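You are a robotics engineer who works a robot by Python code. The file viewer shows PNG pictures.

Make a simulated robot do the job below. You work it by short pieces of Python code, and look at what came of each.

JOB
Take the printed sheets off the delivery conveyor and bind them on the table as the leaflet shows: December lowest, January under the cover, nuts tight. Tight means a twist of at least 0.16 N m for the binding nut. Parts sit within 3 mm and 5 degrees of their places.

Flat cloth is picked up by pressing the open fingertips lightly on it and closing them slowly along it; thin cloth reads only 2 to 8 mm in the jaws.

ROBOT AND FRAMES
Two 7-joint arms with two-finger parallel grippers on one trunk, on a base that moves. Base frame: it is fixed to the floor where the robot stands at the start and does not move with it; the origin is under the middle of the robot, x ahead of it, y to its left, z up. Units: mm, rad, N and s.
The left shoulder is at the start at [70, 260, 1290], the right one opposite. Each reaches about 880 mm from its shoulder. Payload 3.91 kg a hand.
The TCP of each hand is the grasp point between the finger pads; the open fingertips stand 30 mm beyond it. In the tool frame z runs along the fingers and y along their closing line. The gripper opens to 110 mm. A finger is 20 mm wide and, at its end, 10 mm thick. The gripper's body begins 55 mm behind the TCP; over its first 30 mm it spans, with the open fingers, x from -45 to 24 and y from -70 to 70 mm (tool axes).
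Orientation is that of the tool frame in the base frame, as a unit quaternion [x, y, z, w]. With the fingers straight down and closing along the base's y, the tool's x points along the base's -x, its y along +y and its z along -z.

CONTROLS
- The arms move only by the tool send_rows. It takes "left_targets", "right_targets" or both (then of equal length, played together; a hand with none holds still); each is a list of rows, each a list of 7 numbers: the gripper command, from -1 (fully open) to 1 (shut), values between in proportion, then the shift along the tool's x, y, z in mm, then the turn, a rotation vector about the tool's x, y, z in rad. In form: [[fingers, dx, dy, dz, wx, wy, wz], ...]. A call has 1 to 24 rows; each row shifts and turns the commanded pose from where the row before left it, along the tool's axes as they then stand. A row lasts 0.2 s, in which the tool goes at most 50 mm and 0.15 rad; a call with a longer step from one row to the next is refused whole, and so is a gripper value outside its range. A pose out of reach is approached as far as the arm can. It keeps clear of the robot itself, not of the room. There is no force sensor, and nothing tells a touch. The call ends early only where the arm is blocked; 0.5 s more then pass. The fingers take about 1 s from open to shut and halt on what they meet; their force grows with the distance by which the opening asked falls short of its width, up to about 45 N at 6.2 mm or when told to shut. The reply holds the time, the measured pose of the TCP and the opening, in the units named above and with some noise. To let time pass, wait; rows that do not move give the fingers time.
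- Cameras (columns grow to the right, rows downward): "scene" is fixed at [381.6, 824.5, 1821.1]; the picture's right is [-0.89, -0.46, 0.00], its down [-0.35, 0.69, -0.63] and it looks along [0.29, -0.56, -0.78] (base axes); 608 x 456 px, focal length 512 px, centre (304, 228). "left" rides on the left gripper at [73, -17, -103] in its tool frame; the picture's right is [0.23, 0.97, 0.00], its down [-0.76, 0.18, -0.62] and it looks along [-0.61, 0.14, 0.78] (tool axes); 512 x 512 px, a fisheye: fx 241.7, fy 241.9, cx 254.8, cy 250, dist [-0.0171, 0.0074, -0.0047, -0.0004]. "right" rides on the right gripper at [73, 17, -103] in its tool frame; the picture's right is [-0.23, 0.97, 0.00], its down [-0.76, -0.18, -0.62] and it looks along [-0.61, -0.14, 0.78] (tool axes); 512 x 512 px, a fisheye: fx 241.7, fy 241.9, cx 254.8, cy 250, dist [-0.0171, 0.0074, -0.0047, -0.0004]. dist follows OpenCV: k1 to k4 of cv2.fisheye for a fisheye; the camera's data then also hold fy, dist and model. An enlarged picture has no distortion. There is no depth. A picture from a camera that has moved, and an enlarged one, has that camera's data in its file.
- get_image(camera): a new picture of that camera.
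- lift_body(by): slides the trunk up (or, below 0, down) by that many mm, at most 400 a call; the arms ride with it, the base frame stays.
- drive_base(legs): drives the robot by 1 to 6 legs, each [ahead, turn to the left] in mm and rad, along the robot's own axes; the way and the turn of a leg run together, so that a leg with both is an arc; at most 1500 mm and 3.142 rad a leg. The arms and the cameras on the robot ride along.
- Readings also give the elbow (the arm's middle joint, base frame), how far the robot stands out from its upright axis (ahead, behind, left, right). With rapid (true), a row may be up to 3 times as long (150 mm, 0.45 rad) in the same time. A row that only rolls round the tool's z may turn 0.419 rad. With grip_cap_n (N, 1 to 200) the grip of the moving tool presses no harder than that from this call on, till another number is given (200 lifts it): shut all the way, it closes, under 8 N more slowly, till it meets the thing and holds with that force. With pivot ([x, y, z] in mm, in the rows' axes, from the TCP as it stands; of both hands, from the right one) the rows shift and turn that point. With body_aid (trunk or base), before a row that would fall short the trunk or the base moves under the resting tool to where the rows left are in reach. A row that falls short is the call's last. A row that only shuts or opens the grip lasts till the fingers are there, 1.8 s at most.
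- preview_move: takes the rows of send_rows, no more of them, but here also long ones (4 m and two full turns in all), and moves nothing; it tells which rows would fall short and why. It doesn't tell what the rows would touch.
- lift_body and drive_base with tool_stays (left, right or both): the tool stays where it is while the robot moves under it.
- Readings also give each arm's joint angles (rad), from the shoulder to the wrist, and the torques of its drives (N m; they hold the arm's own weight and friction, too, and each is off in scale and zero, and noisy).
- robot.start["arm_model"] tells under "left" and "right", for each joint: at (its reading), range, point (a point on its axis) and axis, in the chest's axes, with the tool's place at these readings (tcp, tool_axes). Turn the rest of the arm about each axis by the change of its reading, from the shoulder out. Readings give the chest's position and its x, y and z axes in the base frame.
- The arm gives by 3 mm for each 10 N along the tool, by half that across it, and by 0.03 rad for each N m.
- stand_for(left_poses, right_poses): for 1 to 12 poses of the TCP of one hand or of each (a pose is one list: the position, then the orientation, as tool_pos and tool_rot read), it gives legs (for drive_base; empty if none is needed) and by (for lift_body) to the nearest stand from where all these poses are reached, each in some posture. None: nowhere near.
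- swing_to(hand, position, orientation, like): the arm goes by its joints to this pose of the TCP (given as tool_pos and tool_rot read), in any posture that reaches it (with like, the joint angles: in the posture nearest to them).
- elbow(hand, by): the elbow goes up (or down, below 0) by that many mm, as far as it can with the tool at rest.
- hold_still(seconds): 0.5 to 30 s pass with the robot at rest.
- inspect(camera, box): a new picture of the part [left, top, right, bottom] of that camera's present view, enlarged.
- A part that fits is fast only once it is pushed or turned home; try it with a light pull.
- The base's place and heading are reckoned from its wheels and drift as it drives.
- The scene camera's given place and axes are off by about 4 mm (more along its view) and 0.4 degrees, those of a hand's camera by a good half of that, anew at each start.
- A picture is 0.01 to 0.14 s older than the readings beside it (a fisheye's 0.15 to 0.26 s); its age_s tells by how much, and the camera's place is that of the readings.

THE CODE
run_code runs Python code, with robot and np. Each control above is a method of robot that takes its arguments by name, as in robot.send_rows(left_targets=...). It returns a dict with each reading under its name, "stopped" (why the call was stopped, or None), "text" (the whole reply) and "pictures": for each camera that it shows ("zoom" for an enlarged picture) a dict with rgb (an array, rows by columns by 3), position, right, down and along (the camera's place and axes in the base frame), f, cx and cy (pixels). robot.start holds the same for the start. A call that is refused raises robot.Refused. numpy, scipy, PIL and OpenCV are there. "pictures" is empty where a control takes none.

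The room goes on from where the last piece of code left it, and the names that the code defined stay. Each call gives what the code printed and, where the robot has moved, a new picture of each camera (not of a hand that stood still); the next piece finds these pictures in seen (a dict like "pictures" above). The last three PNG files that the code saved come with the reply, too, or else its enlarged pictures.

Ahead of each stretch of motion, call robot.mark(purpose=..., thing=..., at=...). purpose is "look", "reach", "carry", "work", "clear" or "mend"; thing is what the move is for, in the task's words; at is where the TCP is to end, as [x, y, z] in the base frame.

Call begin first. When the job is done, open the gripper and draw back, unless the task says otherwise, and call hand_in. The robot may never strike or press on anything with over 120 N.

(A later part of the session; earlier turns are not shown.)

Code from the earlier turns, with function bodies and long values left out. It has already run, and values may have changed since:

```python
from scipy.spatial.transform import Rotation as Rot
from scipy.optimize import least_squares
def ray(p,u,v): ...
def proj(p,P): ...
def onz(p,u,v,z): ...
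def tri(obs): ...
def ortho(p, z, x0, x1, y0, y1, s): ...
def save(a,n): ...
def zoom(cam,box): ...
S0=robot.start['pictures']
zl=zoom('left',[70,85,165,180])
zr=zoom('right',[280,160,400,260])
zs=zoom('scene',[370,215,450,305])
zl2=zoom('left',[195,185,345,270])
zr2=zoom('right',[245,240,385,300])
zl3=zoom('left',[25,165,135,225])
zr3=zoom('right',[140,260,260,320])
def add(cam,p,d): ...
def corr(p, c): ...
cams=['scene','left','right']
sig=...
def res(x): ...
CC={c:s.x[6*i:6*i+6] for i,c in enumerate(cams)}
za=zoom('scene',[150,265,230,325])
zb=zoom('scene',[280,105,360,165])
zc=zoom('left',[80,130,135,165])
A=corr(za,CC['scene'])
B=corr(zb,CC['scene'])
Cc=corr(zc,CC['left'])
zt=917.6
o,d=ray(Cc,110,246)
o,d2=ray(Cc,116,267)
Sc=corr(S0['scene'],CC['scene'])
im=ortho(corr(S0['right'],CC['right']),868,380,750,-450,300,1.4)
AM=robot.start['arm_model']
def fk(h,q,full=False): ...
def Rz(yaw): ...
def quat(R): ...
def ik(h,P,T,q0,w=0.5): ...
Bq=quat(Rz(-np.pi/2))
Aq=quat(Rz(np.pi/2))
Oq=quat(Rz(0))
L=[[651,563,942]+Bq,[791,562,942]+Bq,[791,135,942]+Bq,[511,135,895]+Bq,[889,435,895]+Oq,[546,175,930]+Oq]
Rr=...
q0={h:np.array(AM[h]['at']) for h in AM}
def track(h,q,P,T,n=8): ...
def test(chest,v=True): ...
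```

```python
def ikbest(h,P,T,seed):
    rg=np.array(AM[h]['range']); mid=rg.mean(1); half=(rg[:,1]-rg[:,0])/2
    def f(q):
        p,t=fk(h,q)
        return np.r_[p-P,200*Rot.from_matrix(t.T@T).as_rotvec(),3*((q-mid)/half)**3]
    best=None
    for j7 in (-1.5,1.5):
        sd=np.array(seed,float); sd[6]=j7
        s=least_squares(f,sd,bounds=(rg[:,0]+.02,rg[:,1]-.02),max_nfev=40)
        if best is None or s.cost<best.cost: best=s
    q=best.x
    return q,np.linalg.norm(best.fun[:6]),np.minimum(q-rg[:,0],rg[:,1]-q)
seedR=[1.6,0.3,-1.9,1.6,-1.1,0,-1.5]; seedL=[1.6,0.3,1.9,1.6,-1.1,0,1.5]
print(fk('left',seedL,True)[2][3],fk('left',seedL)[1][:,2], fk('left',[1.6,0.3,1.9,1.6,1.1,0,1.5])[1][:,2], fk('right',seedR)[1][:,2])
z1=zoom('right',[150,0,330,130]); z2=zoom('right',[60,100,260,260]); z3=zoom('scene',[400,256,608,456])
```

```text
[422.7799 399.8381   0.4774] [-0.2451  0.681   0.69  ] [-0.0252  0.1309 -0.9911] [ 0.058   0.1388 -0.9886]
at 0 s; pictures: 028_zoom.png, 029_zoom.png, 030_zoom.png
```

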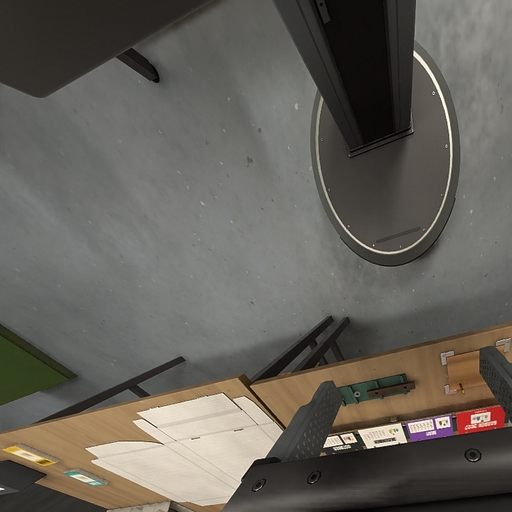

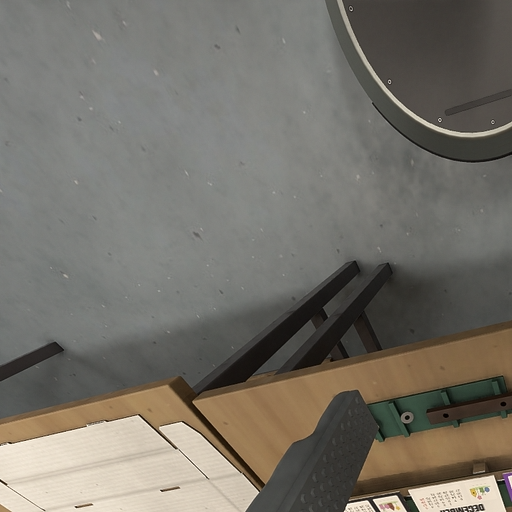

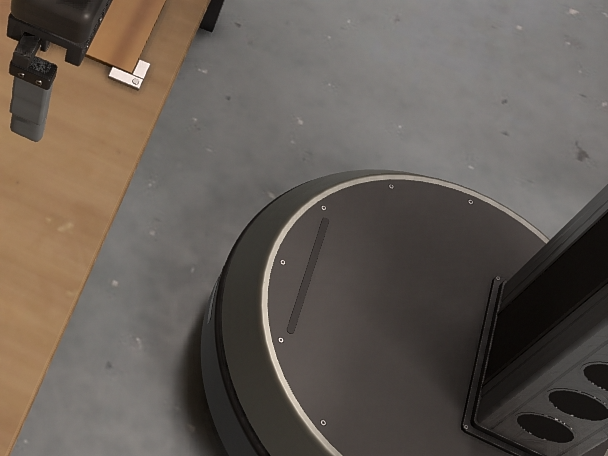

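```python
seedL=[1.6,0.3,1.9,1.6,1.1,0,1.5]
def test2(chest,v=False):
    chest=np.array(chest,float); out=[]
    for h,Ls,sd in (('left',L,seedL),('right',Rr,seedR)):
        for l in Ls:
            q,e,mg=ikbest(h,np.array(l[:3])-chest,Rot.from_quat(l[3:]).as_matrix(),sd)
            if v: print(h,l[:3],round(e,1),q.round(2),'min margin j',mg[:6].argmin()+1,round(mg[:6].min(),2),'elbow',(fk(h,q,True)[2][3]+chest).round())
            out.append((round(e),round(float(mg[:6].min()),2)))
    return out
import time
t=time.time()
for c in ([220,80,1290],[220,130,1290],[260,130,1290],[220,130,1230],[260,130,1350]):
    print(c,test2(c))
test2([240,120,1290],True); print(time.time()-t)
```

```text
[220, 80, 1290] [(0, 0.41), (0, 0.42), (54, 0.02), (130, 0.02), (0, 0.29), (109, 0.02), (0, 0.3), (0, 0.37), (0, 0.37), (0, 0.09), (0, 0.28), (0, 0.21), (0, 0.11)]
[220, 130, 1290] [(0, 0.29), (0, 0.33), (52, 0.02), (168, 0.02), (0, 0.26), (140, 0.02), (0, 0.28), (0, 0.37), (0, 0.38), (0, 0.19), (0, 0.29), (0, 0.32), (0, 0.19)]
[260, 130, 1290] [(0, 0.32), (0, 0.3), (78, 0.02), (167, 0.02), (0, 0.15), (139, 0.02), (0, 0.25), (0, 0.36), (0, 0.38), (0, 0.11), (0, 0.3), (0, 0.25), (0, 0.09)]
[220, 130, 1230] [(0, 0.28), (0, 0.33), (62, 0.02), (168, 0.02), (0, 0.25), (144, 0.02), (0, 0.22), (0, 0.35), (0, 0.37), (0, 0.18), (0, 0.28), (0, 0.27), (0, 0.05)]
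[260, 130, 1350] [(0, 0.31), (0, 0.31), (64, 0.02), (169, 0.02), (0, 0.19), (139, 0.02), (0, 0.33), (0, 0.39), (0, 0.39), (0, 0.16), (0, 0.32), (0, 0.27), (0, 0.25)]
left [651, 563, 942] 0.0 [ 1.76 -0.08  2.18  2.01  0.95 -0.06  1.29] min margin j 2 0.32 elbow [ 685.  376. 1346.]
left [791, 562, 942] 0.0 [ 1.7  -0.07  2.16  1.45  1.01  0.2   1.74] min margin j 2 0.34 elbow [ 688.  381. 1324.]
left [791, 135, 942] 64.4 [ 1.48 -0.38  2.55  0.38  1.28  0.88  2.98] min margin j 2 0.02 elbow [ 664.  255. 1232.]
left [511, 135, 895] 159.4 [ 1.51 -0.38  2.55  2.49  1.45 -0.56  0.93] min margin j 4 0.02 elbow [ 665.  255. 1242.]
left [889, 435, 895] 0.0 [ 1.47 -0.17  1.98  0.83  1.18  0.21 -2.29] min margin j 2 0.23 elbow [ 684.  343. 1240.]
left [546, 175, 930] 132.3 [ 1.6  -0.38  2.55  2.49  1.45 -0.57  2.52] min margin j 2 0.02 elbow [ 668.  255. 1274.]
right [651, -294, 942] 0.0 [ 1.68  1.08 -2.06  2.04 -1.2  -0.13 -2.21] min margin j 5 0.27 elbow [ 513. -461. 1297.]
right [791, -151, 942] 0.0 [ 1.68  0.53 -2.1   1.59 -1.1   0.08 -2.08] min margin j 5 0.37 elbow [ 649. -309. 1312.]
right [791, -8, 942] 0.0 [ 1.67  0.21 -2.08  1.51 -1.09  0.13 -1.83] min margin j 5 0.38 elbow [ 685. -192. 1312.]
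right [511, 135, 895] 0.1 [ 1.51 -0.27 -2.06  2.08 -1.18 -0.28 -0.84] min margin j 2 0.13 elbow [ 666.  -14. 1254.]
right [855, -139, 895] 0.0 [ 1.49  0.38 -1.94  1.13 -1.17  0.1   2.35] min margin j 5 0.29 elbow [ 669. -255. 1249.]
right [546, 95, 930] 0.0 [ 1.65 -0.13 -2.06  2.18 -1.11 -0.21 -2.47] min margin j 2 0.27 elbow [ 681.  -63. 1304.]
right [510, -280, 895] 0.1 [ 1.33  1.26 -1.95  2.4  -1.19 -0.48  2.63] min margin j 4 0.12 elbow [ 447. -492. 1245.]
9.564124345779419
at 0 s; pictures: none, as the robot has not moved
```

```python
L=[[651,563,942]+Aq,[791,562,942]+Aq,[791,135,942]+Aq,[511,135,895]+Aq,[889,435,895]+Oq,[546,175,930]+Oq,[651,277,942]+Aq,[651,135,942]+Aq]
for c in ([200,130,1290],[200,130,1330],[220,130,1350],[180,130,1300]):
    print(c,test2(c))
test2([210,130,1320],True)
```

```text
[200, 130, 1290] [(0, 0.28), (0, 0.35), (19, 0.02), (169, 0.02), (0, 0.16), (142, 0.02), (78, 0.02), (114, 0.02), (0, 0.29), (0, 0.37), (0, 0.38), (0, 0.22), (0, 0.28), (0, 0.35), (0, 0.24)]
[200, 130, 1330] [(0, 0.28), (0, 0.36), (16, 0.02), (170, 0.02), (2, 0.02), (144, 0.02), (76, 0.02), (98, 0.02), (0, 0.34), (0, 0.39), (0, 0.38), (0, 0.24), (0, 0.3), (0, 0.35), (0, 0.34)]
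[220, 130, 1350] [(0, 0.29), (0, 0.34), (25, 0.02), (169, 0.02), (0, 0.23), (142, 0.02), (78, 0.02), (104, 0.02), (0, 0.35), (0, 0.4), (0, 0.39), (0, 0.22), (0, 0.3), (0, 0.33), (0, 0.34)]
[180, 130, 1300] [(0, 0.28), (0, 0.38), (7, 0.02), (170, 0.02), (9, 0.02), (146, 0.02), (74, 0.02), (95, 0.02), (0, 0.31), (0, 0.38), (0, 0.37), (0, 0.25), (0, 0.34), (0, 0.37), (0, 0.3)]
left [651, 563, 942] 0.0 [ 1.68 -0.11  2.19  1.87  0.96 -0.06 -1.7 ] min margin j 2 0.29 elbow [ 658.  372. 1344.]
left [791, 562, 942] 0.0 [ 1.6  -0.06  2.12  1.24  1.05  0.2  -1.23] min margin j 2 0.34 elbow [ 659.  395. 1315.]
left [791, 135, 942] 22.6 [ 1.36 -0.38  2.14  0.05  1.4   0.62  0.24] min margin j 2 0.02 elbow [ 629.  273. 1227.]
left [511, 135, 895] 169.3 [ 1.45 -0.38  2.55  2.3   1.45 -0.58 -2.09] min margin j 2 0.02 elbow [ 632.  265. 1251.]
left [889, 435, 895] 0.2 [ 1.4   0.02  2.36  0.42  1.01  0.6  -2.26] min margin j 3 0.21 elbow [ 648.  418. 1233.]
left [546, 175, 930] 142.4 [ 1.57 -0.38  2.55  2.43  1.45 -0.61  2.55] min margin j 2 0.02 elbow [ 638.  265. 1295.]
left [651, 277, 942] 78.0 [ 1.8  -0.38  2.55  1.89  0.97 -0.03 -1.39] min margin j 2 0.02 elbow [ 634.  265. 1376.]
left [651, 135, 942] 108.7 [ 1.22 -0.38  2.55  0.05  1.45  1.04  0.26] min margin j 2 0.02 elbow [ 607.  265. 1174.]
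right [651, -294, 942] 0.0 [ 1.57  1.03 -2.01  1.87 -1.15 -0.12 -2.33] min margin j 5 0.32 elbow [ 498. -441. 1307.]
right [791, -151, 942] 0.0 [ 1.6   0.49 -2.08  1.39 -1.08  0.11 -2.22] min margin j 5 0.39 elbow [ 627. -284. 1314.]
right [791, -8, 942] 0.0 [ 1.59  0.19 -2.08  1.31 -1.09  0.14 -1.98] min margin j 5 0.38 elbow [ 657. -173. 1312.]
right [511, 135, 895] 0.1 [ 1.44 -0.18 -2.09  1.97 -1.16 -0.31 -1.02] min margin j 2 0.22 elbow [ 642.  -35. 1256.]
right [855, -139, 895] 0.0 [ 1.4   0.28 -1.91  0.78 -1.18  0.14  2.13] min margin j 5 0.29 elbow [ 644. -206. 1245.]
right [546, 95, 930] 0.0 [ 1.58 -0.06 -2.1   2.07 -1.09 -0.24 -2.64] min margin j 2 0.34 elbow [ 656.  -79. 1307.]
right [510, -280, 895] 0.1 [ 1.18  1.23 -1.81  2.23 -1.14 -0.46  2.48] min margin j 4 0.29 elbow [ 420. -477. 1255.]
at 0 s; pictures: none, as the robot has not moved
```

```python
seedL=list(seedR)
for c in ([200,130,1290],[220,130,1290],[240,130,1330],[220,100,1290]):
    print(c,test2(c))
test2([225,130,1290],True)
```

```text
[200, 130, 1290] [(0, 0.29), (0, 0.38), (0, 0.24), (0, 0.24), (0, 0.16), (0, 0.37), (0, 0.38), (0, 0.35), (0, 0.29), (0, 0.37), (0, 0.38), (0, 0.22), (0, 0.28), (0, 0.35), (0, 0.24)]
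[220, 130, 1290] [(0, 0.28), (0, 0.37), (0, 0.28), (0, 0.21), (0, 0.3), (0, 0.34), (0, 0.38), (0, 0.35), (0, 0.28), (0, 0.37), (0, 0.38), (0, 0.19), (0, 0.29), (0, 0.32), (0, 0.19)]
[240, 130, 1330] [(0, 0.31), (0, 0.39), (0, 0.3), (0, 0.2), (0, 0.3), (0, 0.32), (0, 0.38), (0, 0.34), (0, 0.31), (0, 0.38), (0, 0.38), (0, 0.18), (0, 0.3), (0, 0.3), (0, 0.24)]
[220, 100, 1290] [(0, 0.27), (0, 0.37), (0, 0.36), (0, 0.27), (0, 0.31), (0, 0.27), (0, 0.37), (0, 0.38), (0, 0.29), (0, 0.37), (0, 0.38), (0, 0.13), (0, 0.28), (0, 0.25), (0, 0.14)]
left [651, 563, 942] 0.0 [ 1.68  1.09 -2.05  1.96 -1.19 -0.09 -2.31] min margin j 5 0.27 elbow [ 495.  713. 1297.]
left [791, 562, 942] 0.0 [ 1.68  0.76 -2.14  1.37 -1.1   0.17 -2.52] min margin j 5 0.36 elbow [ 586.  633. 1306.]
left [791, 135, 942] 0.1 [ 1.63 -0.12 -2.08  1.17 -1.11  0.25 -1.82] min margin j 2 0.29 elbow [ 668.  319. 1298.]
left [511, 135, 895] 0.1 [ 1.52 -0.2  -2.08  2.1  -1.15 -0.28 -0.89] min margin j 2 0.2 elbow [ 659.  288. 1258.]
left [889, 435, 895] 0.1 [ 1.46  0.27 -2.01  0.67 -1.18  0.29  2.05] min margin j 5 0.29 elbow [ 663.  465. 1235.]
left [546, 175, 930] 0.0 [ 1.66 -0.06 -2.08  2.19 -1.09 -0.22 -2.54] min margin j 4 0.33 elbow [ 671.  339. 1307.]
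left [651, 277, 942] 0.0 [ 1.69  0.32 -2.09  2.05 -1.09 -0.11 -1.47] min margin j 5 0.38 elbow [ 662.  482. 1320.]
left [651, 135, 942] 0.0 [ 1.68 -0.05 -2.03  1.79 -1.09  0.01 -1.32] min margin j 2 0.35 elbow [ 671.  342. 1317.]
right [651, -294, 942] 0.0 [ 1.68  1.07 -2.06  1.97 -1.19 -0.1  -2.27] min margin j 5 0.28 elbow [ 501. -449. 1298.]
right [791, -151, 942] 0.0 [ 1.68  0.52 -2.1   1.52 -1.1   0.11 -2.14] min margin j 5 0.37 elbow [ 635. -297. 1310.]
right [791, -8, 942] 0.0 [ 1.67  0.21 -2.09  1.45 -1.09  0.15 -1.89] min margin j 5 0.38 elbow [ 670. -184. 1311.]
right [511, 135, 895] 0.1 [ 1.52 -0.22 -2.07  2.07 -1.16 -0.27 -0.89] min margin j 2 0.18 elbow [ 657.  -21. 1257.]
right [855, -139, 895] 0.0 [ 1.48  0.36 -1.95  1.02 -1.18  0.14  2.27] min margin j 5 0.29 elbow [ 657. -236. 1246.]
right [546, 95, 930] 0.0 [ 1.65 -0.09 -2.07  2.16 -1.09 -0.2  -2.53] min margin j 2 0.31 elbow [ 669.  -70. 1307.]
right [510, -280, 895] 0.1 [ 1.33  1.27 -1.91  2.34 -1.19 -0.44  2.56] min margin j 4 0.17 elbow [ 427. -484. 1246.]
at 0 s; pictures: none, as the robot has not moved
```

```python
for i in range(4):
    r=robot.get_image(camera='right'); p=r['pictures']['right']
    print(p['position'],p['right'],p['along'],r.get('right_tool_pos'),r.get('right_tool_rot'),r.get('t'))
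print(r.keys()); print(r['text'])
w1=zoom('right',[170,212,225,256]); w2=zoom('left',[0,112,60,150]); w3=zoom('right',[200,205,275,250])
```

```text
[ 242.8   11.8 1309. ] [0.229  0.9734 0.0004] [ 0.6066 -0.1423 -0.7822] None None None
[ 242.8   11.8 1309. ] [0.229  0.9734 0.0004] [ 0.6066 -0.1423 -0.7822] None None None
[ 242.8   11.8 1309. ] [0.229  0.9734 0.0004] [ 0.6066 -0.1423 -0.7822] None None None
[ 242.8   11.8 1309. ] [0.229  0.9734 0.0004] [ 0.6066 -0.1423 -0.7822] None None None
dict_keys(['stopped', 'text', 'taken', 'pictures'])
taken
at 0 s; pictures: 035_zoom.png, 036_zoom.png, 037_zoom.png
```

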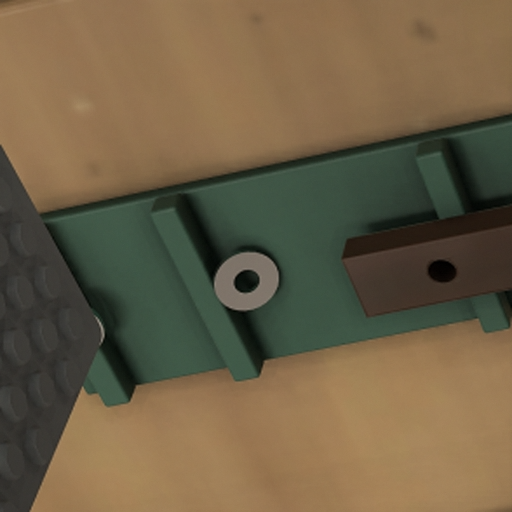

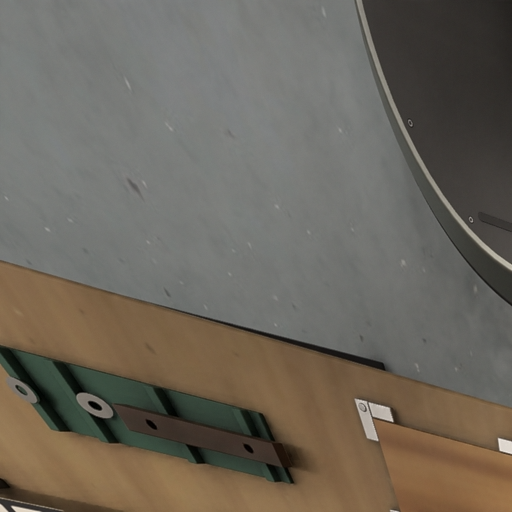

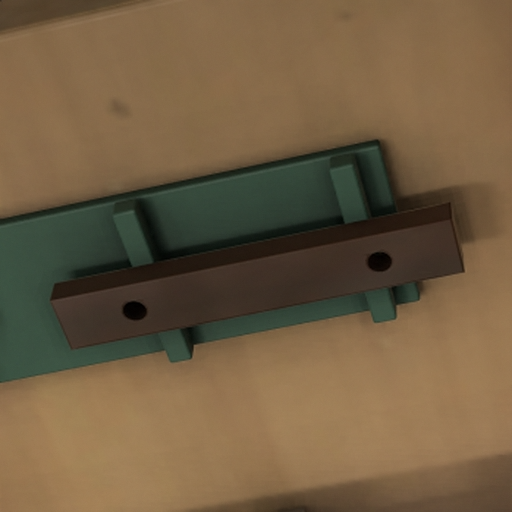

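```python
RA=Rz(np.pi/2); RB=Rz(-np.pi/2)
ST={}
def upd(r):
    ST.clear(); ST.update({k:v for k,v in r.items() if k!='pictures'}); return r
def meas(h): return np.array(ST[h+'_tool_pos'],float),Rot.from_quat(ST[h+'_tool_rot']).as_matrix()
upd(robot.start)
Pw=np.array([410,290,1120.])
q,e,mg=ikbest('left',Pw-[0,0,1290],RA,seedL); print(q,e)
robot.mark(purpose='reach',thing='November sheet',at=list(Pw))
try:
    r=upd(robot.swing_to(hand='left',position=list(Pw),orientation=quat(RA),like=list(q))); print(r['text'])
except robot.Refused as ex: print('refused',ex)
```

```text
[ 2.2304  0.7453 -2.1385  2.3039 -1.1892  0.2891 -1.6642] 0.04675564778201052
t: 5.6
left_tool_pos: [410.0, 289.9, 1119.2]
left_tool_rot: [-0.707, 0.708, -0.001, -0.001]
left_finger_gap: 110.0
left_joint angles: [2.218, 0.752, -2.122, 2.306, -1.201, 0.286, -1.663]
left_joint torques: [23.3, -3.42, 8.23, -2.47, -0.12, 0.02, -0.01]
left_elbow: [315.8, 501.0, 1455.0]
right_tool_pos: [317.1, -5.1, 1204.2]
right_tool_rot: [0.0, 1.0, 0.0, 0.0]
right_finger_gap: 109.9
right_joint angles: [2.171, 0.03, -1.492, 2.19, -1.262, 0.532, -2.44]
right_joint torques: [14.3, 3.98, 5.91, -3.11, -0.1, -0.08, -0.03]
right_elbow: [382.8, -241.2, 1505.8]
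trunk travel left (down, up): [-800.0, 140.0]
robot x, y, heading: [-1.1, 1.8, 0.001]
stands out: [480.0, 284.0, 578.0, 323.0]
chest position: [0.2, -0.5, 1290.6]
chest axes: [[1.0, 0.0, 0.0], [0.0, 1.0, 0.0001], [0.0, -0.0001, 1.0]]
at 6 s; pictures: scene, left
```

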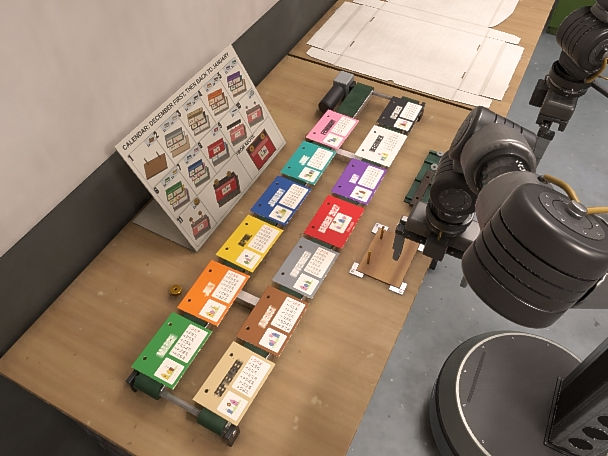

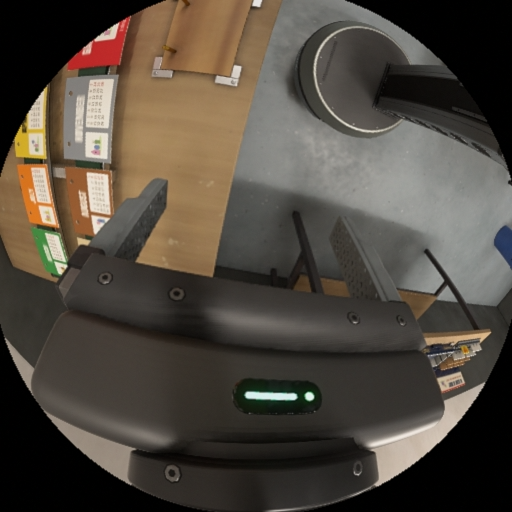

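```python
sc1=zoom('scene',[335,215,435,295]); sc2=zoom('scene',[395,140,475,220]); sc3=zoom('scene',[325,90,445,205])
SCN=[zoom('scene',b) for b in ([120,300,230,400],[180,330,290,430],[165,250,270,335],[225,275,325,365],[205,205,305,285],[260,228,360,305],[240,168,330,232],[290,185,380,256],[270,135,350,192],[320,150,400,210],[295,105,370,155],[345,118,420,175],[365,90,435,140])]
for n,z in (('a',sc1),('b',sc2),('c',sc3)): save(z['rgb'],n+'.png')
```

```text
at 6 s; pictures: a.png, b.png, c.png
```

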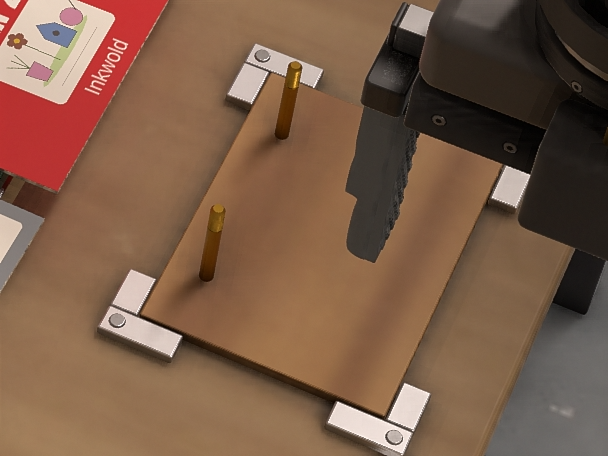

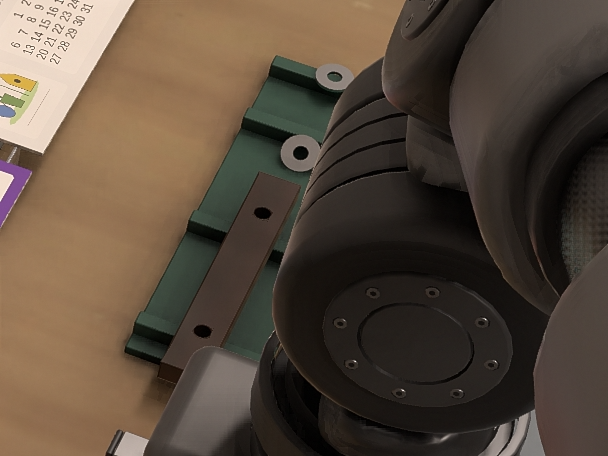

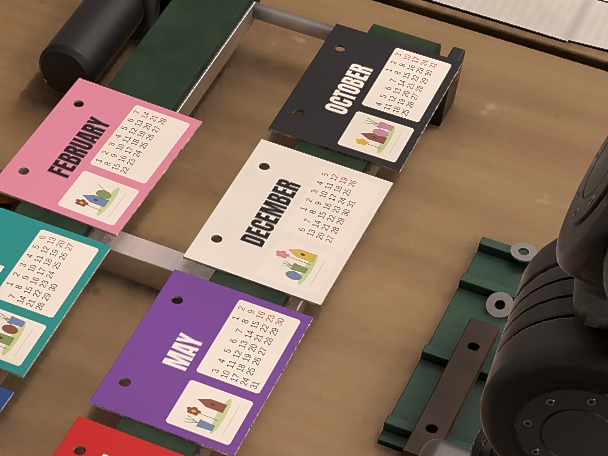

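```python
from scipy.ndimage import map_coordinates
def samp(p,P):
    uv=proj(p,P); im=p['rgb'].astype(np.float32)
    out=np.stack([map_coordinates(im[...,c],[uv[...,1]-OFF,uv[...,0]-OFF],order=1,mode='constant',cval=np.nan) for c in range(3)],-1)
    return out
OFF=0.0
def edge_off(p,P,N,rin,rout,thr=25,step=0.1):
    # P points, N unit directions from the material outward. offset along N where the colour leaves the inner colour
    s=np.arange(-rin,rout+1e-6,step)
    C=samp(p,P[:,None,:]+N[:,None,:]*s[None,:,None])
    offs=np.full(len(P),np.nan)
    px=np.linalg.norm(proj(p,P+N)-proj(p,P),axis=-1)
    for i in range(len(P)):
        c=C[i]
        if np.isnan(c).any(): continue
        d=np.linalg.norm(c-c[:4].mean(0),axis=1)
        k=np.argmax(d>thr)
        if d[k]<=thr or k<4: continue
        w=max(2,int(2.0/px[i]/step)); top=d[k:k+w+1].max(); h=top/2
        j=max(k-w,0)+np.argmax(d[max(k-w,0):]>h)
        if j<1: continue
        offs[i]=s[j-1]+step*(h-d[j-1])/max(d[j]-d[j-1],1e-6)
    return offs
def R2(a): return Rot.from_rotvec([0,0,a]).as_matrix()
def fit_sheet(p,c,yaw,z=917.6,rng=(3.0,2.0),size=False):
    c=np.array([c[0],c[1],z],float); W,H=47.5,65
    for r_ in rng:
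        loc=[];nn=[]
        for t in np.linspace(-60,60,25): loc+=[[W,t,0],[-W,t,0]]; nn+=[[1,0,0],[-1,0,0]]
        for t in np.linspace(-42,42,19): loc+=[[t,H,0],[t,-H,0]]; nn+=[[0,1,0],[0,-1,0]]
        loc=np.array(loc,float); nn=np.array(nn,float); M=R2(yaw)
        o=edge_off(p,c+loc@M.T,nn@M.T,r_,r_+2); ok=~np.isnan(o)
        J=np.c_[nn[:,0],nn[:,1],nn[:,1]*loc[:,0]-nn[:,0]*loc[:,1],abs(nn[:,0]),abs(nn[:,1])][ok]
        s=least_squares(lambda x:np.r_[J@x-o[ok],0.3*x[3:]],np.zeros(5),loss='cauchy',f_scale=0.3)
        c=c+M@[s.x[0],s.x[1],0]; yaw+=s.x[2]
    return c,yaw,s.x[3:]*2+[95,130],ok.sum(),np.median(abs(s.fun))
SH0={'mar':(791.5,562.5,.01),'sep':(652,563.5,-.03),'jul':(791,419.5,.025),'aug':(651.5,420.5,.01),'apr':(791,277,0),'nov':(651,277,0),'jan':(791,134,0),'cov':(651,134.5,0),'jun':(789,-7,.04),'may':(651,-8,0),'feb':(791,-151.5,-.03),'dec':(651,-151,0),'oct':(651,-294,0)}
SH={}
for (n,g),z in zip(SH0.items(),SCN):
    c,yaw,sz,k,e=fit_sheet(corr(z,CC['scene']),g[:2],g[2],rng=(3.5,3,2,1.5))
    SH[n]=(c,yaw); print(n,c.round(1),round(np.degrees(yaw),2),sz.round(1),k,round(e,2))
```

```text
mar [792.8 563.2 917.6] 0.23 [ 94.8 130.2] 88 0.03
sep [652.5 563.5 917.6] -1.9 [ 95.5 130.2] 88 0.02
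jul [792.5 420.1 917.6] 1.65 [ 94.8 130.1] 88 0.02
aug [652.3 420.5 917.6] 0.16 [ 94.8 130.1] 88 0.06
apr [792.2 277.1 917.6] -1.92 [ 94.9 130.2] 88 0.03
nov [651.8 277.4 917.6] -1.22 [ 95.2 130.1] 88 0.04
jan [791.8 134.1 917.6] -1.26 [ 94.8 129.9] 88 0.03
cov [651.7 134.4 917.6] 0.09 [ 94.7 129.9] 88 0.03
jun [791.4  -8.9 917.6] 0.38 [ 94.7 130. ] 88 0.02
may [651.3  -8.5 917.6] 0.24 [ 94.7 130. ] 88 0.04
feb [ 791.1 -152.   917.6] -1.92 [ 95.2 129.9] 88 0.03
dec [ 651.  -151.5  917.6] -0.45 [ 95.1 130.1] 88 0.02
oct [ 650.8 -294.4  917.6] 0.06 [ 94.9 130. ] 71 0.03
at 6 s; pictures: none, as the robot has not moved
```

```python
robot.mark(purpose='reach',thing='December sheet',at=[542,125,1204])
th=2*np.arctan2(128,226); Rr_=226/(2*np.sin(th)); print(th,Rr_*th)
r=upd(robot.drive_base(legs=[[Rr_*th,th],[Rr_*th,-th]])); print(r['text']); print(r['left_tool_rot'],r['right_tool_pos'])
```

```text
1.0306513869664722 135.79637219679339
t: 11.9
left_tool_pos: [638.6, 411.6, 1120.4]
left_tool_rot: [-0.706, 0.708, -0.002, -0.001]
left_finger_gap: 110.0
left_joint angles: [2.217, 0.752, -2.119, 2.304, -1.203, 0.288, -1.663]
left_joint torques: [22.71, -3.56, 8.26, -3.05, -0.01, -0.06, -0.03]
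left_elbow: [543.6, 627.4, 1453.2]
right_tool_pos: [543.9, 117.5, 1206.2]
right_tool_rot: [0.004, 1.0, 0.0, 0.001]
right_finger_gap: 109.9
right_joint angles: [2.171, 0.03, -1.491, 2.192, -1.262, 0.532, -2.44]
right_joint torques: [14.0, 4.31, 6.21, -2.77, 0.01, -0.16, -0.04]
right_elbow: [605.1, -117.7, 1509.4]
trunk travel left (down, up): [-800.0, 140.0]
robot x, y, heading: [225.9, 125.3, -0.004]
stands out: [480.0, 284.0, 578.0, 323.0]
chest position: [227.4, 125.6, 1290.6]
chest axes: [[1.0, -0.0062, 0.0002], [0.0062, 1.0, -0.0002], [-0.0002, 0.0002, 1.0]]
[-0.706, 0.708, -0.002, -0.001] [543.9, 117.5, 1206.2]
at 12 s; pictures: scene, right, left
```

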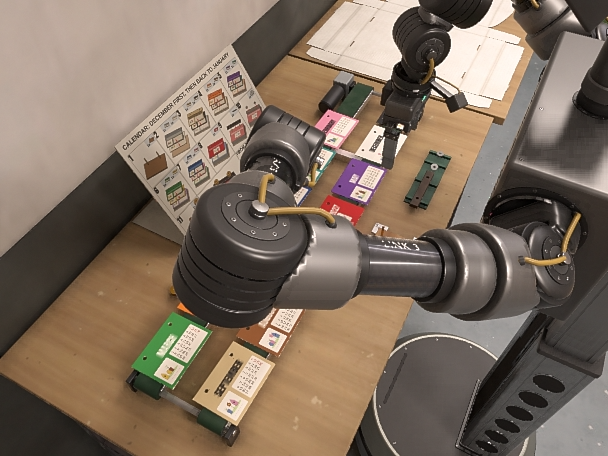

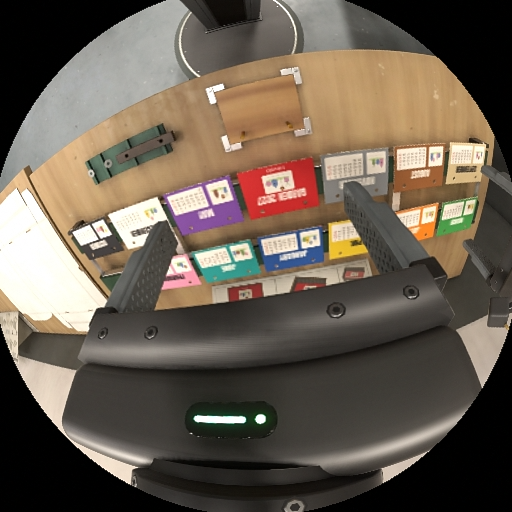

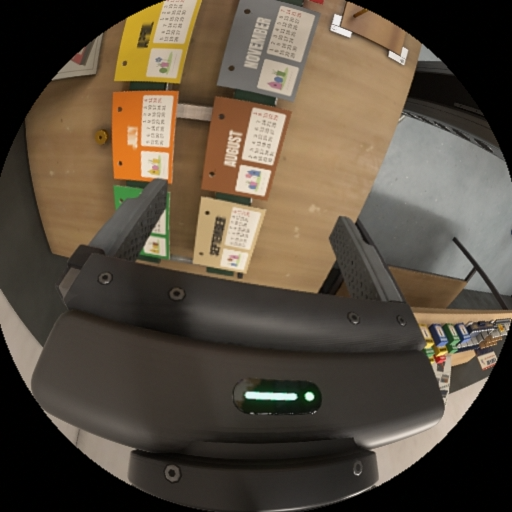

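```python
def azoom(cam,P,m=4,minw=86):
    p=robot.get_image(camera=cam)['pictures'][cam]
    uv=proj(corr(p,CC[cam]),np.array(P,float).reshape(-1,3))
    lo=uv.min(0)-m; hi=uv.max(0)+m; c=(lo+hi)/2; w=np.maximum(hi-lo,minw if np.isscalar(minw) else 86)
    lo=np.clip(c-w/2,0,510); hi=np.clip(c+w/2,2,512)
    return zoom(cam,[np.floor(lo[0]),np.floor(lo[1]),np.ceil(hi[0]),np.ceil(hi[1])])
def corners(c,yaw): return c+np.array([[47.5,65,0],[47.5,-65,0],[-47.5,-65,0],[-47.5,65,0]])@R2(yaw).T
ZZ={}
for n in ['cov','may','dec','nov','jan','jun','aug']:
    ZZ['right',n]=azoom('right',corners(*SH[n]),m=6,minw=40)
for n in ['nov','aug','sep','jul','apr']:
    ZZ['left',n]=azoom('left',corners(*SH[n]),m=6,minw=40)
for (h,n),z in ZZ.items():
    c,yaw,sz,k,e=fit_sheet(corr(z,CC[h]),SH[n][0],SH[n][1],rng=(3.5,3.5,3.5,3,2,1.5))
    print(h,n,(c-SH[n][0]).round(1),round(np.degrees(yaw-SH[n][1]),2),sz.round(1),k,round(e,2),z['f'])
zb1=azoom('right',[[445,50,866],[575,50,866],[575,220,866],[445,220,866]])
zb2=azoom('right',[[546,95,912],[546,175,912],[546,95,866],[546,175,866]],m=10,minw=40)
zb3=azoom('right',[[480,-200,870],[480,-270,870],[540,-200,870],[540,-270,870]],m=6,minw=40)
```

```text
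right cov [-1.3  2.4  0. ] 0.77 [ 94.9 130.4] 88 0.02 1196.8
right may [0.8 1.7 0. ] 0.75 [ 95.  130.9] 88 0.03 1178.7
right dec [2.7 0.5 0. ] 0.81 [ 95.5 131.2] 64 0.03 1127.6
right nov [-3.   2.5  0. ] 0.79 [ 94.8 130.4] 79 0.06 1105.0
right jan [-1.5  4.   0. ] 0.85 [ 94.5 130.2] 87 0.04 1490.3
right jun [0.8 3.7 0. ] 0.87 [ 94.7 130.6] 88 0.03 1435.4
right aug [0.6 2.5 0. ] 0.61 [ 95.4 129.7] 62 0.09 875.5
left nov [0.1 1.2 0. ] 0.45 [ 95.4 130.7] 86 0.02 425.2
left aug [-1.1  1.9  0. ] 0.32 [ 95.3 130.6] 87 0.03 802.7
left sep [-2.   2.7  0. ] 0.36 [ 95.5 130.7] 67 0.02 1296.3
left jul [-0.6  2.9  0. ] 0.39 [ 95.  130.5] 85 0.03 687.7
left apr [0.3 2.3 0. ] 0.47 [ 95.5 130.7] 75 0.03 265.3
at 12 s; pictures: 083_zoom.png, 085_zoom.png, 087_zoom.png
```

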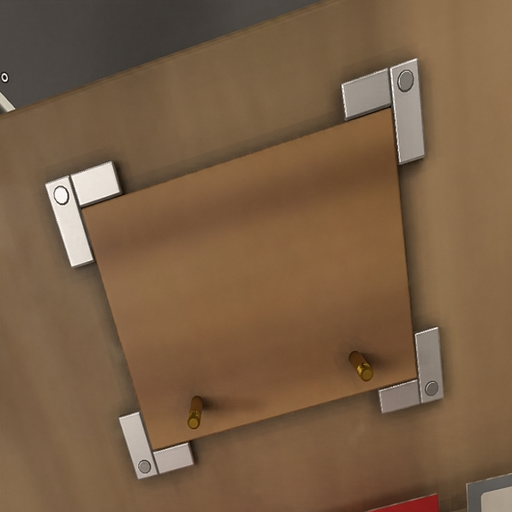

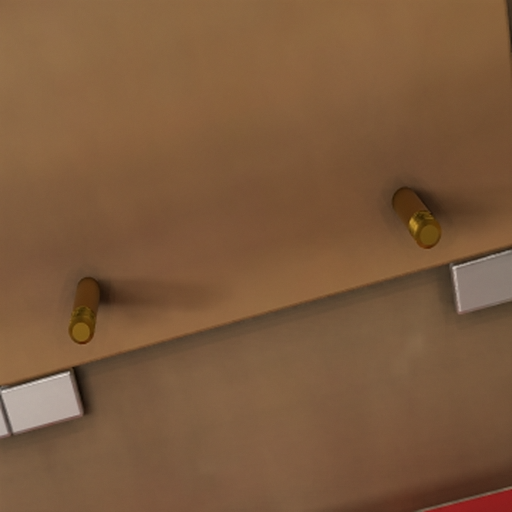

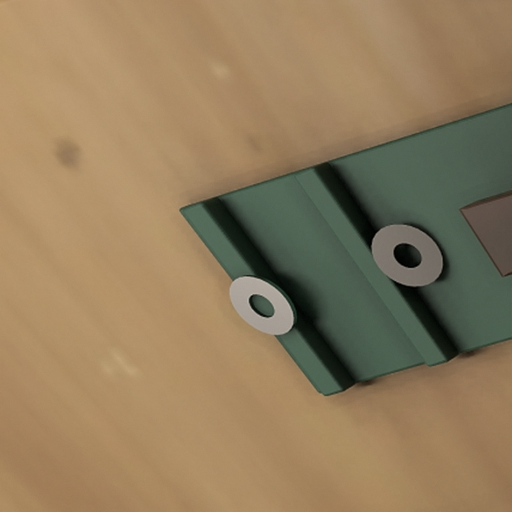

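```python
def rays(p,uv):
    uv=np.atleast_2d(uv); assert p.get('model')!='fisheye'
    d=np.c_[(uv[:,0]-p['cx'])/p['f'],(uv[:,1]-p['cy'])/p['f'],np.ones(len(uv))]
    D=d@np.array([p['right'],p['down'],p['along']]); return np.array(p['position']),D/np.linalg.norm(D,axis=1)[:,None]
def onzs(p,uv,z):
    o,D=rays(p,uv); return o+D*((z-o[2])/D[:,2])[:,None]
def sheet_edges(p,c,yaw,r_=1.5):
    W,H=47.5,65; out=[]; M=R2(yaw)
    for nrm,d,ext in (((1,0,0),W,60),((-1,0,0),W,60),((0,1,0),H,42),((0,-1,0),H,42)):
        n=np.array(nrm,float); tg=np.array([-n[1],n[0],0]); t=np.linspace(-ext,ext,31)
        P=c+(n*d+t[:,None]*tg)@M.T; N=np.tile(M@n,(len(t),1))
        o=edge_off(p,P,N,r_,r_+1.5); ok=~np.isnan(o)
        if ok.sum()<10: continue
        s=least_squares(lambda x:x[0]+x[1]*t[ok]-o[ok],[np.median(o[ok]),0],loss='cauchy',f_scale=0.1)
        inl=abs(s.fun)<0.2
        if inl.sum()<10: continue
        for tt in np.percentile(t[ok][inl],[10,90]):
            out.append((n,d,proj(p,c+M@(n*(d+s.x[0]+s.x[1]*tt)+tt*tg))))
    return out
EOB=[]; POB=[]
def add_sheet(cam,stop,z,n,guess=None):
    pc=corr(z,CC[cam]); g=guess or SH[n]
    c,yaw,sz,k,e=fit_sheet(pc,g[0],g[1],z=g[0][2],rng=(3.5,3.5,3.5,3,2,1.5))
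    E=sheet_edges(pc,c,yaw); zz={a:b for a,b in z.items() if a!='rgb'}
    EOB.append((cam,stop,zz,n,np.array([e[0] for e in E]),np.array([e[1] for e in E]),np.array([e[2] for e in E]))); return len(E)
def add_pts(cam,stop,z,d,sg=0.7):
    zz={a:b for a,b in z.items() if a!='rgb'}
    POB.append((cam,stop,zz,list(d),np.array([d[k] for k in d],float),sg))
for n,z in zip(SH0,SCN): add_sheet('scene',0,z,n)
for (h,n),z in ZZ.items(): print(add_sheet(h,1,z,n),end=' ')
for h,z,ns in (('left',zl2,['aug','sep']),('left',zl3,['may','cov']),('right',zr2,['may','cov']),('right',zr3,['dec'])):
    for n in ns: print(add_sheet(h,0,z,n),end=' ')
add_pts('right',1,zb1,{'sNR':(61.5,195),'sNL':(405.5,80.5),'sFR':(144.5,466.5),'sFL':(431.5,388),'bNR':(82,207),'bNL':(392,108),'bFR':(153,450),'bFL':(417,378)})
add_pts('right',1,zb2,{'tR':(81,332),'tL':(429,235)})
add_pts('scene',0,sc1,{'sFR':(262,55),'sFL':(117,320),'sNL':(394,437),'bFL':(141,315),'bNL':(385,413),'tR':(295.5,66),'tL':(218.5,210.5)})
add_pts('scene',0,zs,{'sNR':(373,140),'sNL':(257.5,388),'bNR':(354,145)})
add_pts('left',0,zl,{'sNR':(134,146),'sNL':(421,225),'sFR':(204,373),'sFL':(439.5,427),'bNR':(153,168),'bNL':(411,235)},1.0)
add_pts('left',0,zc,{'tR':(91,261.5),'tL':(375,327),'sFR':(97.5,283)},1.0)
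add_pts('right',0,zr,{'sNR':(81,207.5),'sNL':(358.5,147.5),'sFR':(99,370.5),'bNR':(93,215),'tR':(169,371)},1.0)
LM={'sNR':[453,60,866],'sNL':[453,210,866],'sFR':[569,60,866],'sFL':[569,210,866],'bNR':[460,66,866],'bNL':[460,203,866],'bFR':[561,66,866],'bFL':[561,203,866],'tR':[546,94,911],'tL':[546,174,911]}
LM={k:np.array(v,float) for k,v in LM.items()}
def moved(p,dp,rv,about):
    M=Rot.from_rotvec(rv).as_matrix(); q=dict(p)
    q['position']=about+M@(np.array(p['position'])-about)+dp
    for k in ('right','down','along'): q[k]=M@np.array(p[k])
    return q
ZS=917.6; DR=np.zeros(3); SN={}
def bundle(v=True):
    global ZS,DR
    stops=sorted({(o[0],o[1]) for o in EOB+POB if o[0]!='scene'}); sn=list(SH); ln=list(LM)
    x0=np.r_[np.concatenate([CC[c] for c in cams]),DR,ZS,np.array([[*SH[n][0][:2],SH[n][1]] for n in sn]).ravel(),np.array([LM[k] for k in ln]).ravel(),np.concatenate([SN.get(s,np.zeros(6)) for s in stops])]
    a=22; b=a+3*len(sn); c_=b+3*len(ln)
    def res(x,det=False):
        C={c:x[6*i:6*i+6] for i,c in enumerate(cams)}; S=x[a:b].reshape(-1,3); X=x[b:c_].reshape(-1,3); N=x[c_:].reshape(-1,6)
        r=[C[c]/sig[c] for c in cams]+[x[18:21]/[4,4,.01],(N/[.2,.2,.2,.0008,.0008,.0008]).ravel()]
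        cache={}
        def cam(c,s,z):
            if (c,s) not in cache:
                p=corr(z,C[c])
                if c!='scene':
                    n=N[stops.index((c,s))]; p=moved(p,n[:3],n[3:],p['position']+np.array(p['along'])*125)
                if s==0: p=moved(p,np.r_[x[18:20],0],[0,0,x[20]],np.array([225.,125,0]))
                cache[c,s]=p
            p=dict(cache[c,s]); p.update(f=z['f'],cx=z['cx'],cy=z['cy']); return p
        for c,s,z,n,nn,d,uv in EOB:
            P=onzs(cam(c,s,z),uv,x[21]); sp=S[sn.index(n)]
            e=(((P-[sp[0],sp[1],0])@R2(sp[2]))*nn).sum(1)-d; r.append(e/0.12)
            if det: print(c,s,n,round(float(abs(e).max()),2),end='; ')
        for c,s,z,ks,uv,sg in POB:
            e=proj(cam(c,s,z),X[[ln.index(k) for k in ks]])-uv; r.append(e.ravel()/sg)
            if det: print('\n',c,s,dict(zip(ks,np.linalg.norm(e,axis=1).round(1).tolist())),end='')
        return np.concatenate(r)
    s=least_squares(res,x0,x_scale='jac',loss='soft_l1',f_scale=1.5,max_nfev=15); x=s.x
    for i,c in enumerate(cams): CC[c]=x[6*i:6*i+6]
    DR=x[18:21]; ZS=x[21]
    for n,sp in zip(sn,x[a:b].reshape(-1,3)): SH[n]=(np.array([sp[0],sp[1],ZS]),sp[2])
    for k,X in zip(ln,x[b:c_].reshape(-1,3)): LM[k]=X
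    for k,n in zip(stops,x[c_:].reshape(-1,6)): SN[k]=n
    if v: res(x,True)
    sd=np.sqrt(np.diag(np.linalg.inv(s.jac.T@s.jac)))
    print('\nrms',np.sqrt(np.mean(s.fun**2)),'ZS',ZS,'+-',sd[21],'DR',DR)
    for i,c in enumerate(cams): print(c,CC[c],sd[6*i:6*i+6])
    for k in ln: print(k,LM[k].round(2),end='; ')
    print()
t=time.time(); bundle(); print(time.time()-t); print(SN)
for n in SH: print(n,SH[n][0].round(1),round(np.degrees(SH[n][1]),2))
```

```text
8 8 8 8 8 8 6 8 8 8 8 8 8 8 8 6 6 6 6 scene 0 mar 0.14; scene 0 sep 0.35; scene 0 jul 0.15; scene 0 aug 0.28; scene 0 apr 0.15; scene 0 nov 0.33; scene 0 jan 0.25; scene 0 cov 0.21; scene 0 jun 0.17; scene 0 may 0.31; scene 0 feb 0.1; scene 0 dec 0.15; scene 0 oct 0.11; right 1 cov 0.33; right 1 may 0.27; right 1 dec 0.83; right 1 nov 0.23; right 1 jan 0.54; right 1 jun 0.27; right 1 aug 5.5; left 1 nov 0.2; left 1 aug 0.13; left 1 sep 0.1; left 1 jul 0.24; left 1 apr 0.25; left 0 aug 0.29; left 0 sep 0.98; left 0 may 0.28; left 0 cov 0.21; right 0 may 0.2; right 0 cov 0.3; right 0 dec 0.32; 
 right 1 {'sNR': 0.3, 'sNL': 0.2, 'sFR': 0.2, 'sFL': 0.3, 'bNR': 1.8, 'bNL': 0.6, 'bFR': 6.6, 'bFL': 1.4}
 right 1 {'tR': 1.2, 'tL': 1.0}
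 scene 0 {'sFR': 0.5, 'sFL': 0.2, 'sNL': 0.3, 'bFL': 1.0, 'bNL': 0.5, 'tR': 0.6, 'tL': 1.8}
 scene 0 {'sNR': 0.2, 'sNL': 0.2, 'bNR': 0.7}
 left 0 {'sNR': 0.3, 'sNL': 0.2, 'sFR': 0.3, 'sFL': 0.4, 'bNR': 2.4, 'bNL': 2.5}
 left 0 {'tR': 1.4, 'tL': 1.8, 'sFR': 0.3}
 right 0 {'sNR': 0.5, 'sNL': 0.5, 'sFR': 0.3, 'bNR': 0.6, 'tR': 1.4}code23:81: RuntimeWarning: invalid value encountered in sqrt
  sd=np.sqrt(np.diag(np.linalg.inv(s.jac.T@s.jac)))

rms 3.812923376077782 ZS 917.6251522202971 +- 1.9624111545510565 DR [-0.0579  0.0454  0.0001]
scene [ 2.0708  1.7791 -9.4262 -0.0088  0.0016 -0.0037] [1.8261 1.4692 1.7962 0.0004 0.0017 0.0021]
left [-0.5807  0.776  -2.228  -0.0004  0.0015  0.0035] [1.0651 1.4277 1.8456 0.001  0.0018 0.0022]
right [ 0.4539 -0.5265  3.7226  0.0039 -0.0018  0.0045] [1.1032 1.5182 1.9964 0.0012 0.0019 0.0022]
sNR [453.13  59.81 866.35]; sNL [453.56 210.67 866.65]; sFR [569.37  59.33 866.31]; sFL [569.53 210.39 866.42]; bNR [459.81  66.63 866.03]; bNL [460.38 203.86 868.76]; bFR [563.    70.03 870.7 ]; bFL [562.56 203.74 866.29]; tR [546.52  94.67 911.85]; tL [546.53 175.02 912.53]; 
4.987057209014893
{('left', 0): array([ 0.0483,  0.4451,  0.1021, -0.0001, -0.0003,  0.    ]), ('left', 1): array([ 0.4944, -1.0488, -1.2782, -0.0016, -0.0013, -0.0067]), ('right', 0): array([-0.4509,  0.0834,  0.1463, -0.0002,  0.0003,  0.0009]), ('right', 1): array([ 0.2979, -1.1033, -0.4693, -0.0007, -0.0013, -0.0097])}
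mar [792.5 563.3 917.6] 0.26
sep [652.3 563.5 917.6] -1.88
jul [792.3 420.2 917.6] 1.68
aug [652.2 420.4 917.6] 0.12
apr [792.  277.2 917.6] -1.84
nov [651.8 277.4 917.6] -1.19
jan [791.6 134.2 917.6] -1.23
cov [651.7 134.4 917.6] 0.13
jun [791.4  -8.8 917.6] 0.43
may [651.4  -8.5 917.6] 0.23
feb [ 791.1 -151.9  917.6] -1.9
dec [ 651.  -151.6  917.6] -0.38
oct [ 650.9 -294.5  917.6] 0.1
at 12 s; pictures: none, as the robot has not moved
```

```python
EOB[:]=[o for o in EOB if not (o[0]=='right' and o[3]=='aug')]
class _S: pass
def gn(res,x0,it=6,k=2.0,**kw):
    x=np.array(x0,float)
    for i in range(it):
        r=res(x); J=np.array([(res(x+1e-5*e)-r)/1e-5 for e in np.eye(len(x))]).T
        dx=np.zeros(len(x)); w=np.ones(len(r))
        for j in range(6):
            dx=-np.linalg.lstsq(J*w[:,None],r*w,rcond=None)[0]
            w=1/np.sqrt(1+((r+J@dx)/k)**2)
        x=x+dx
        if np.abs(J@dx).max()<0.1: break
    s=_S(); s.x=x; s.fun=res(x); s.jac=J*w[:,None]; return s
_ls=least_squares
def BA(v=True):
    global least_squares
    least_squares=gn
    try: bundle(v)
    finally: least_squares=_ls
t=time.time(); BA(); print(time.time()-t); print(SN)
for n in SH: print(n,SH[n][0].round(1),round(np.degrees(SH[n][1]),2))
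```

```text
scene 0 mar 0.12; scene 0 sep 0.41; scene 0 jul 0.15; scene 0 aug 0.25; scene 0 apr 0.15; scene 0 nov 0.36; scene 0 jan 0.12; scene 0 cov 0.17; scene 0 jun 0.23; scene 0 may 0.28; scene 0 feb 0.13; scene 0 dec 0.14; scene 0 oct 0.13; right 1 cov 0.14; right 1 may 0.1; right 1 dec 0.11; right 1 nov 0.4; right 1 jan 0.09; right 1 jun 0.1; left 1 nov 0.07; left 1 aug 0.13; left 1 sep 0.08; left 1 jul 0.2; left 1 apr 0.29; left 0 aug 0.33; left 0 sep 1.01; left 0 may 0.21; left 0 cov 0.17; right 0 may 0.11; right 0 cov 0.18; right 0 dec 0.18; 
 right 1 {'sNR': 0.5, 'sNL': 0.2, 'sFR': 0.0, 'sFL': 0.2, 'bNR': 1.0, 'bNL': 0.7, 'bFR': 0.0, 'bFL': 1.8}
 right 1 {'tR': 1.0, 'tL': 0.9}
 scene 0 {'sFR': 0.5, 'sFL': 0.2, 'sNL': 0.2, 'bFL': 0.8, 'bNL': 0.6, 'tR': 0.6, 'tL': 1.4}
 scene 0 {'sNR': 0.2, 'sNL': 0.4, 'bNR': 0.8}
 left 0 {'sNR': 0.8, 'sNL': 0.7, 'sFR': 0.4, 'sFL': 0.8, 'bNR': 2.3, 'bNL': 3.4}
 left 0 {'tR': 1.0, 'tL': 0.9, 'sFR': 0.5}
 right 0 {'sNR': 0.7, 'sNL': 0.4, 'sFR': 0.1, 'bNR': 0.8, 'tR': 1.4}
rms 1.0720946601334784 ZS 919.0337271302033 +- 1.6781181934502754 DR [-1.2143 -0.8191  0.008 ]
scene [  1.5494   1.1084 -10.1568  -0.0085   0.0004  -0.0043] [1.358  1.1728 1.3558 0.0003 0.0015 0.0019]
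left [ 0.7859  2.2986 -1.3332 -0.0008  0.0005  0.0011] [0.4655 1.1278 1.3355 0.0008 0.0016 0.0019]
right [-0.1355 -1.0064  3.6707 -0.0009  0.0013  0.0046] [0.6125 1.2488 1.4559 0.0008 0.0016 0.0019]
sNR [454.72  60.87 867.14]; sNL [453.69 211.67 867.37]; sFR [570.86  61.52 867.34]; sFL [569.65 212.54 867.44]; bNR [461.22  67.9  867.01]; bNL [460.59 204.81 869.49]; bFR [563.39  68.91 870.95]; bFL [562.58 205.84 867.4 ]; tR [547.62  96.59 912.76]; tL [546.97 176.85 913.03]; 
1.7118124961853027
{('left', 0): array([ 0.0062,  0.0025,  0.4498,  0.0003, -0.0008, -0.0011]), ('left', 1): array([-0.0052, -0.0029, -0.293 , -0.0008, -0.0003,  0.001 ]), ('right', 0): array([-0.0036, -0.0072, -0.0486, -0.0008,  0.0002,  0.001 ]), ('right', 1): array([ 0.0082,  0.005 ,  0.0291,  0.001 , -0.0003, -0.0014])}
mar [789.3 567.5 919. ] 0.78
sep [649.1 566.5 919. ] -1.36
jul [790.3 424.5 919. ] 2.2
aug [650.2 423.5 919. ] 0.64
apr [791.3 281.5 919. ] -1.36
nov [651.2 280.5 919. ] -0.66
jan [792.3 138.5 919. ] -0.71
cov [652.3 137.5 919. ] 0.65
jun [793.4  -4.5 919. ] 0.92
may [653.3  -5.4 919. ] 0.73
feb [ 794.4 -147.6  919. ] -1.4
dec [ 654.2 -148.4  919. ] 0.09
oct [ 655.5 -291.3  919. ] 0.61
at 12 s; pictures: none, as the robot has not moved
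```

```python
def cam_in_tool(h,p):
    P,T=meas(h); M=np.array([p['right'],p['down'],p['along']]).T
    return T.T@(p['position']-P),T.T@M
CIT={'left':[],'right':[]}
def logcam(h):
    p=robot.get_image(camera=h)['pictures'][h]; a=cam_in_tool(h,p); CIT[h].append(a); return a
for h in CIT:
    print(h,logcam(h))
CMD={h:meas(h) for h in ('left','right')}; GR={'left':-1.,'right':-1.}
def g_of(gap): return float(np.clip(1-gap/55.,-1,1))
def path(h,wps,start=None,v=42.,w=0.14):
    # wps: (P,R,grip[,speed]) ; returns poses, one a row, eased at the start and the end
    P0,T0=start[:2] if start else CMD[h]; g0=start[2] if start else GR[h]
    K=[(np.array(P0,float),T0,g0)]; ts=[0.]
    for wp in wps:
        P=np.array(wp[0],float); T=K[-1][1] if wp[1] is None else wp[1]; g=K[-1][2] if wp[2] is None else wp[2]
        vv=wp[3] if len(wp)>3 else v
        rv=Rot.from_matrix(K[-1][1].T@T).as_rotvec(); a=np.linalg.norm(rv)
        ww=0.38 if a>0 and np.hypot(rv[0],rv[1])<1e-6 and np.linalg.norm(P-K[-1][0])<1e-6 else w
        ts.append(ts[-1]+max(np.linalg.norm(P-K[-1][0])/vv,a/ww,1e-3)); K.append((P,T,g))
    n=max(1,int(np.ceil(ts[-1]-1e-6))); out=[]
    for t in np.linspace(0,ts[-1],n+1)[1:]:
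        i=min(max(np.searchsorted(ts,t-1e-9),1),len(ts)-1); s=(t-ts[i-1])/(ts[i]-ts[i-1]); a,b=K[i-1],K[i]
        out.append((a[0]+(b[0]-a[0])*s,a[1]@Rot.from_rotvec(s*Rot.from_matrix(a[1].T@b[1]).as_rotvec()).as_matrix(),b[2] if i>0 and s>0 and a[2]==b[2] else a[2]+(b[2]-a[2])*s))
    return out
def torows(h,poses):
    P,T=CMD[h]; rows=[]
    for p,t,g in poses:
        rows.append([float(np.clip(g,-1,1))]+[float(x) for x in T.T@(p-P)]+[float(x) for x in Rot.from_matrix(T.T@t).as_rotvec()]); P,T=p,t
    return rows
def send(left=None,right=None,preview=False,quiet=False,**kw):
    D={h:list(p) for h,p in (('left',left),('right',right)) if p}
    n=max(len(p) for p in D.values())
    for h in D: D[h]+=[D[h][-1]]*(n-len(D[h]))
    if preview:
        k=int(np.ceil(n/24)); idx=sorted(set(list(range(k-1,n,k))+[n-1]))[-24:]
        return robot.preview_move(**{h+'_targets':torows(h,[D[h][i] for i in idx]) for h in D})['text']
    nch=int(np.ceil(n/24)); per=int(np.ceil(n/nch))
    for i in range(0,n,per):
        r=upd(robot.send_rows(**{h+'_targets':torows(h,D[h][i:i+per]) for h in D},**kw))
        for h in D: CMD[h]=D[h][min(i+per,n)-1][:2]; GR[h]=D[h][min(i+per,n)-1][2]
        if r['stopped']: print('STOPPED',r['stopped']); print(r['text']); raise RuntimeError('stopped')
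    if not quiet:
        for h in D: rep(h)
    return r
def rep(h):
    P,T=meas(h); print(h,'t',ST['t'],'pos',P,'err',(P-CMD[h][0]).round(2),'rot err',Rot.from_matrix(T@CMD[h][1].T).as_rotvec().round(4),'gap',ST[h+'_finger_gap'],'q',ST[h+'_joint angles'])
c,yaw=SH['dec']; Ph=c+[0,0,70]
pp=path('right',[([600,-20,1120],Rz(-0.85),-1),(Ph+[0,0,25],Rz(-np.pi/2+yaw),-1),(Ph,None,None,20)])
print(len(pp),send(right=pp,preview=True))
robot.mark(purpose='reach',thing='December sheet',at=list(c+[0,0,23]))
r=send(right=pp); print(logcam('right'))
```

```text
left (array([  71.1865,  -17.0456, -102.1749]), array([[ 0.2238, -0.7619, -0.6078],
       [ 0.9747,  0.1737,  0.1411],
       [-0.0019, -0.6241,  0.7814]]))
right (array([  74.0303,   16.5075, -102.1481]), array([[-0.2244, -0.7626, -0.6068],
       [ 0.9745, -0.1748, -0.1408],
       [ 0.0013, -0.6229,  0.7822]]))
13 every row is in reach
right t 14.9 pos [ 654.8 -147.8  987.2] err [ 0.62  0.58 -1.83] rot err [-0.0014  0.0014 -0.0016] gap 109.9 q [1.789, 0.688, -2.065, 2.159, -1.185, -0.044, -1.73]
(array([  73.0548,   16.8548, -102.7274]), array([[-0.2263, -0.7622, -0.6066],
       [ 0.974 , -0.174 , -0.1448],
       [ 0.0048, -0.6236,  0.7818]]))
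at 15 s; pictures: scene, right
```

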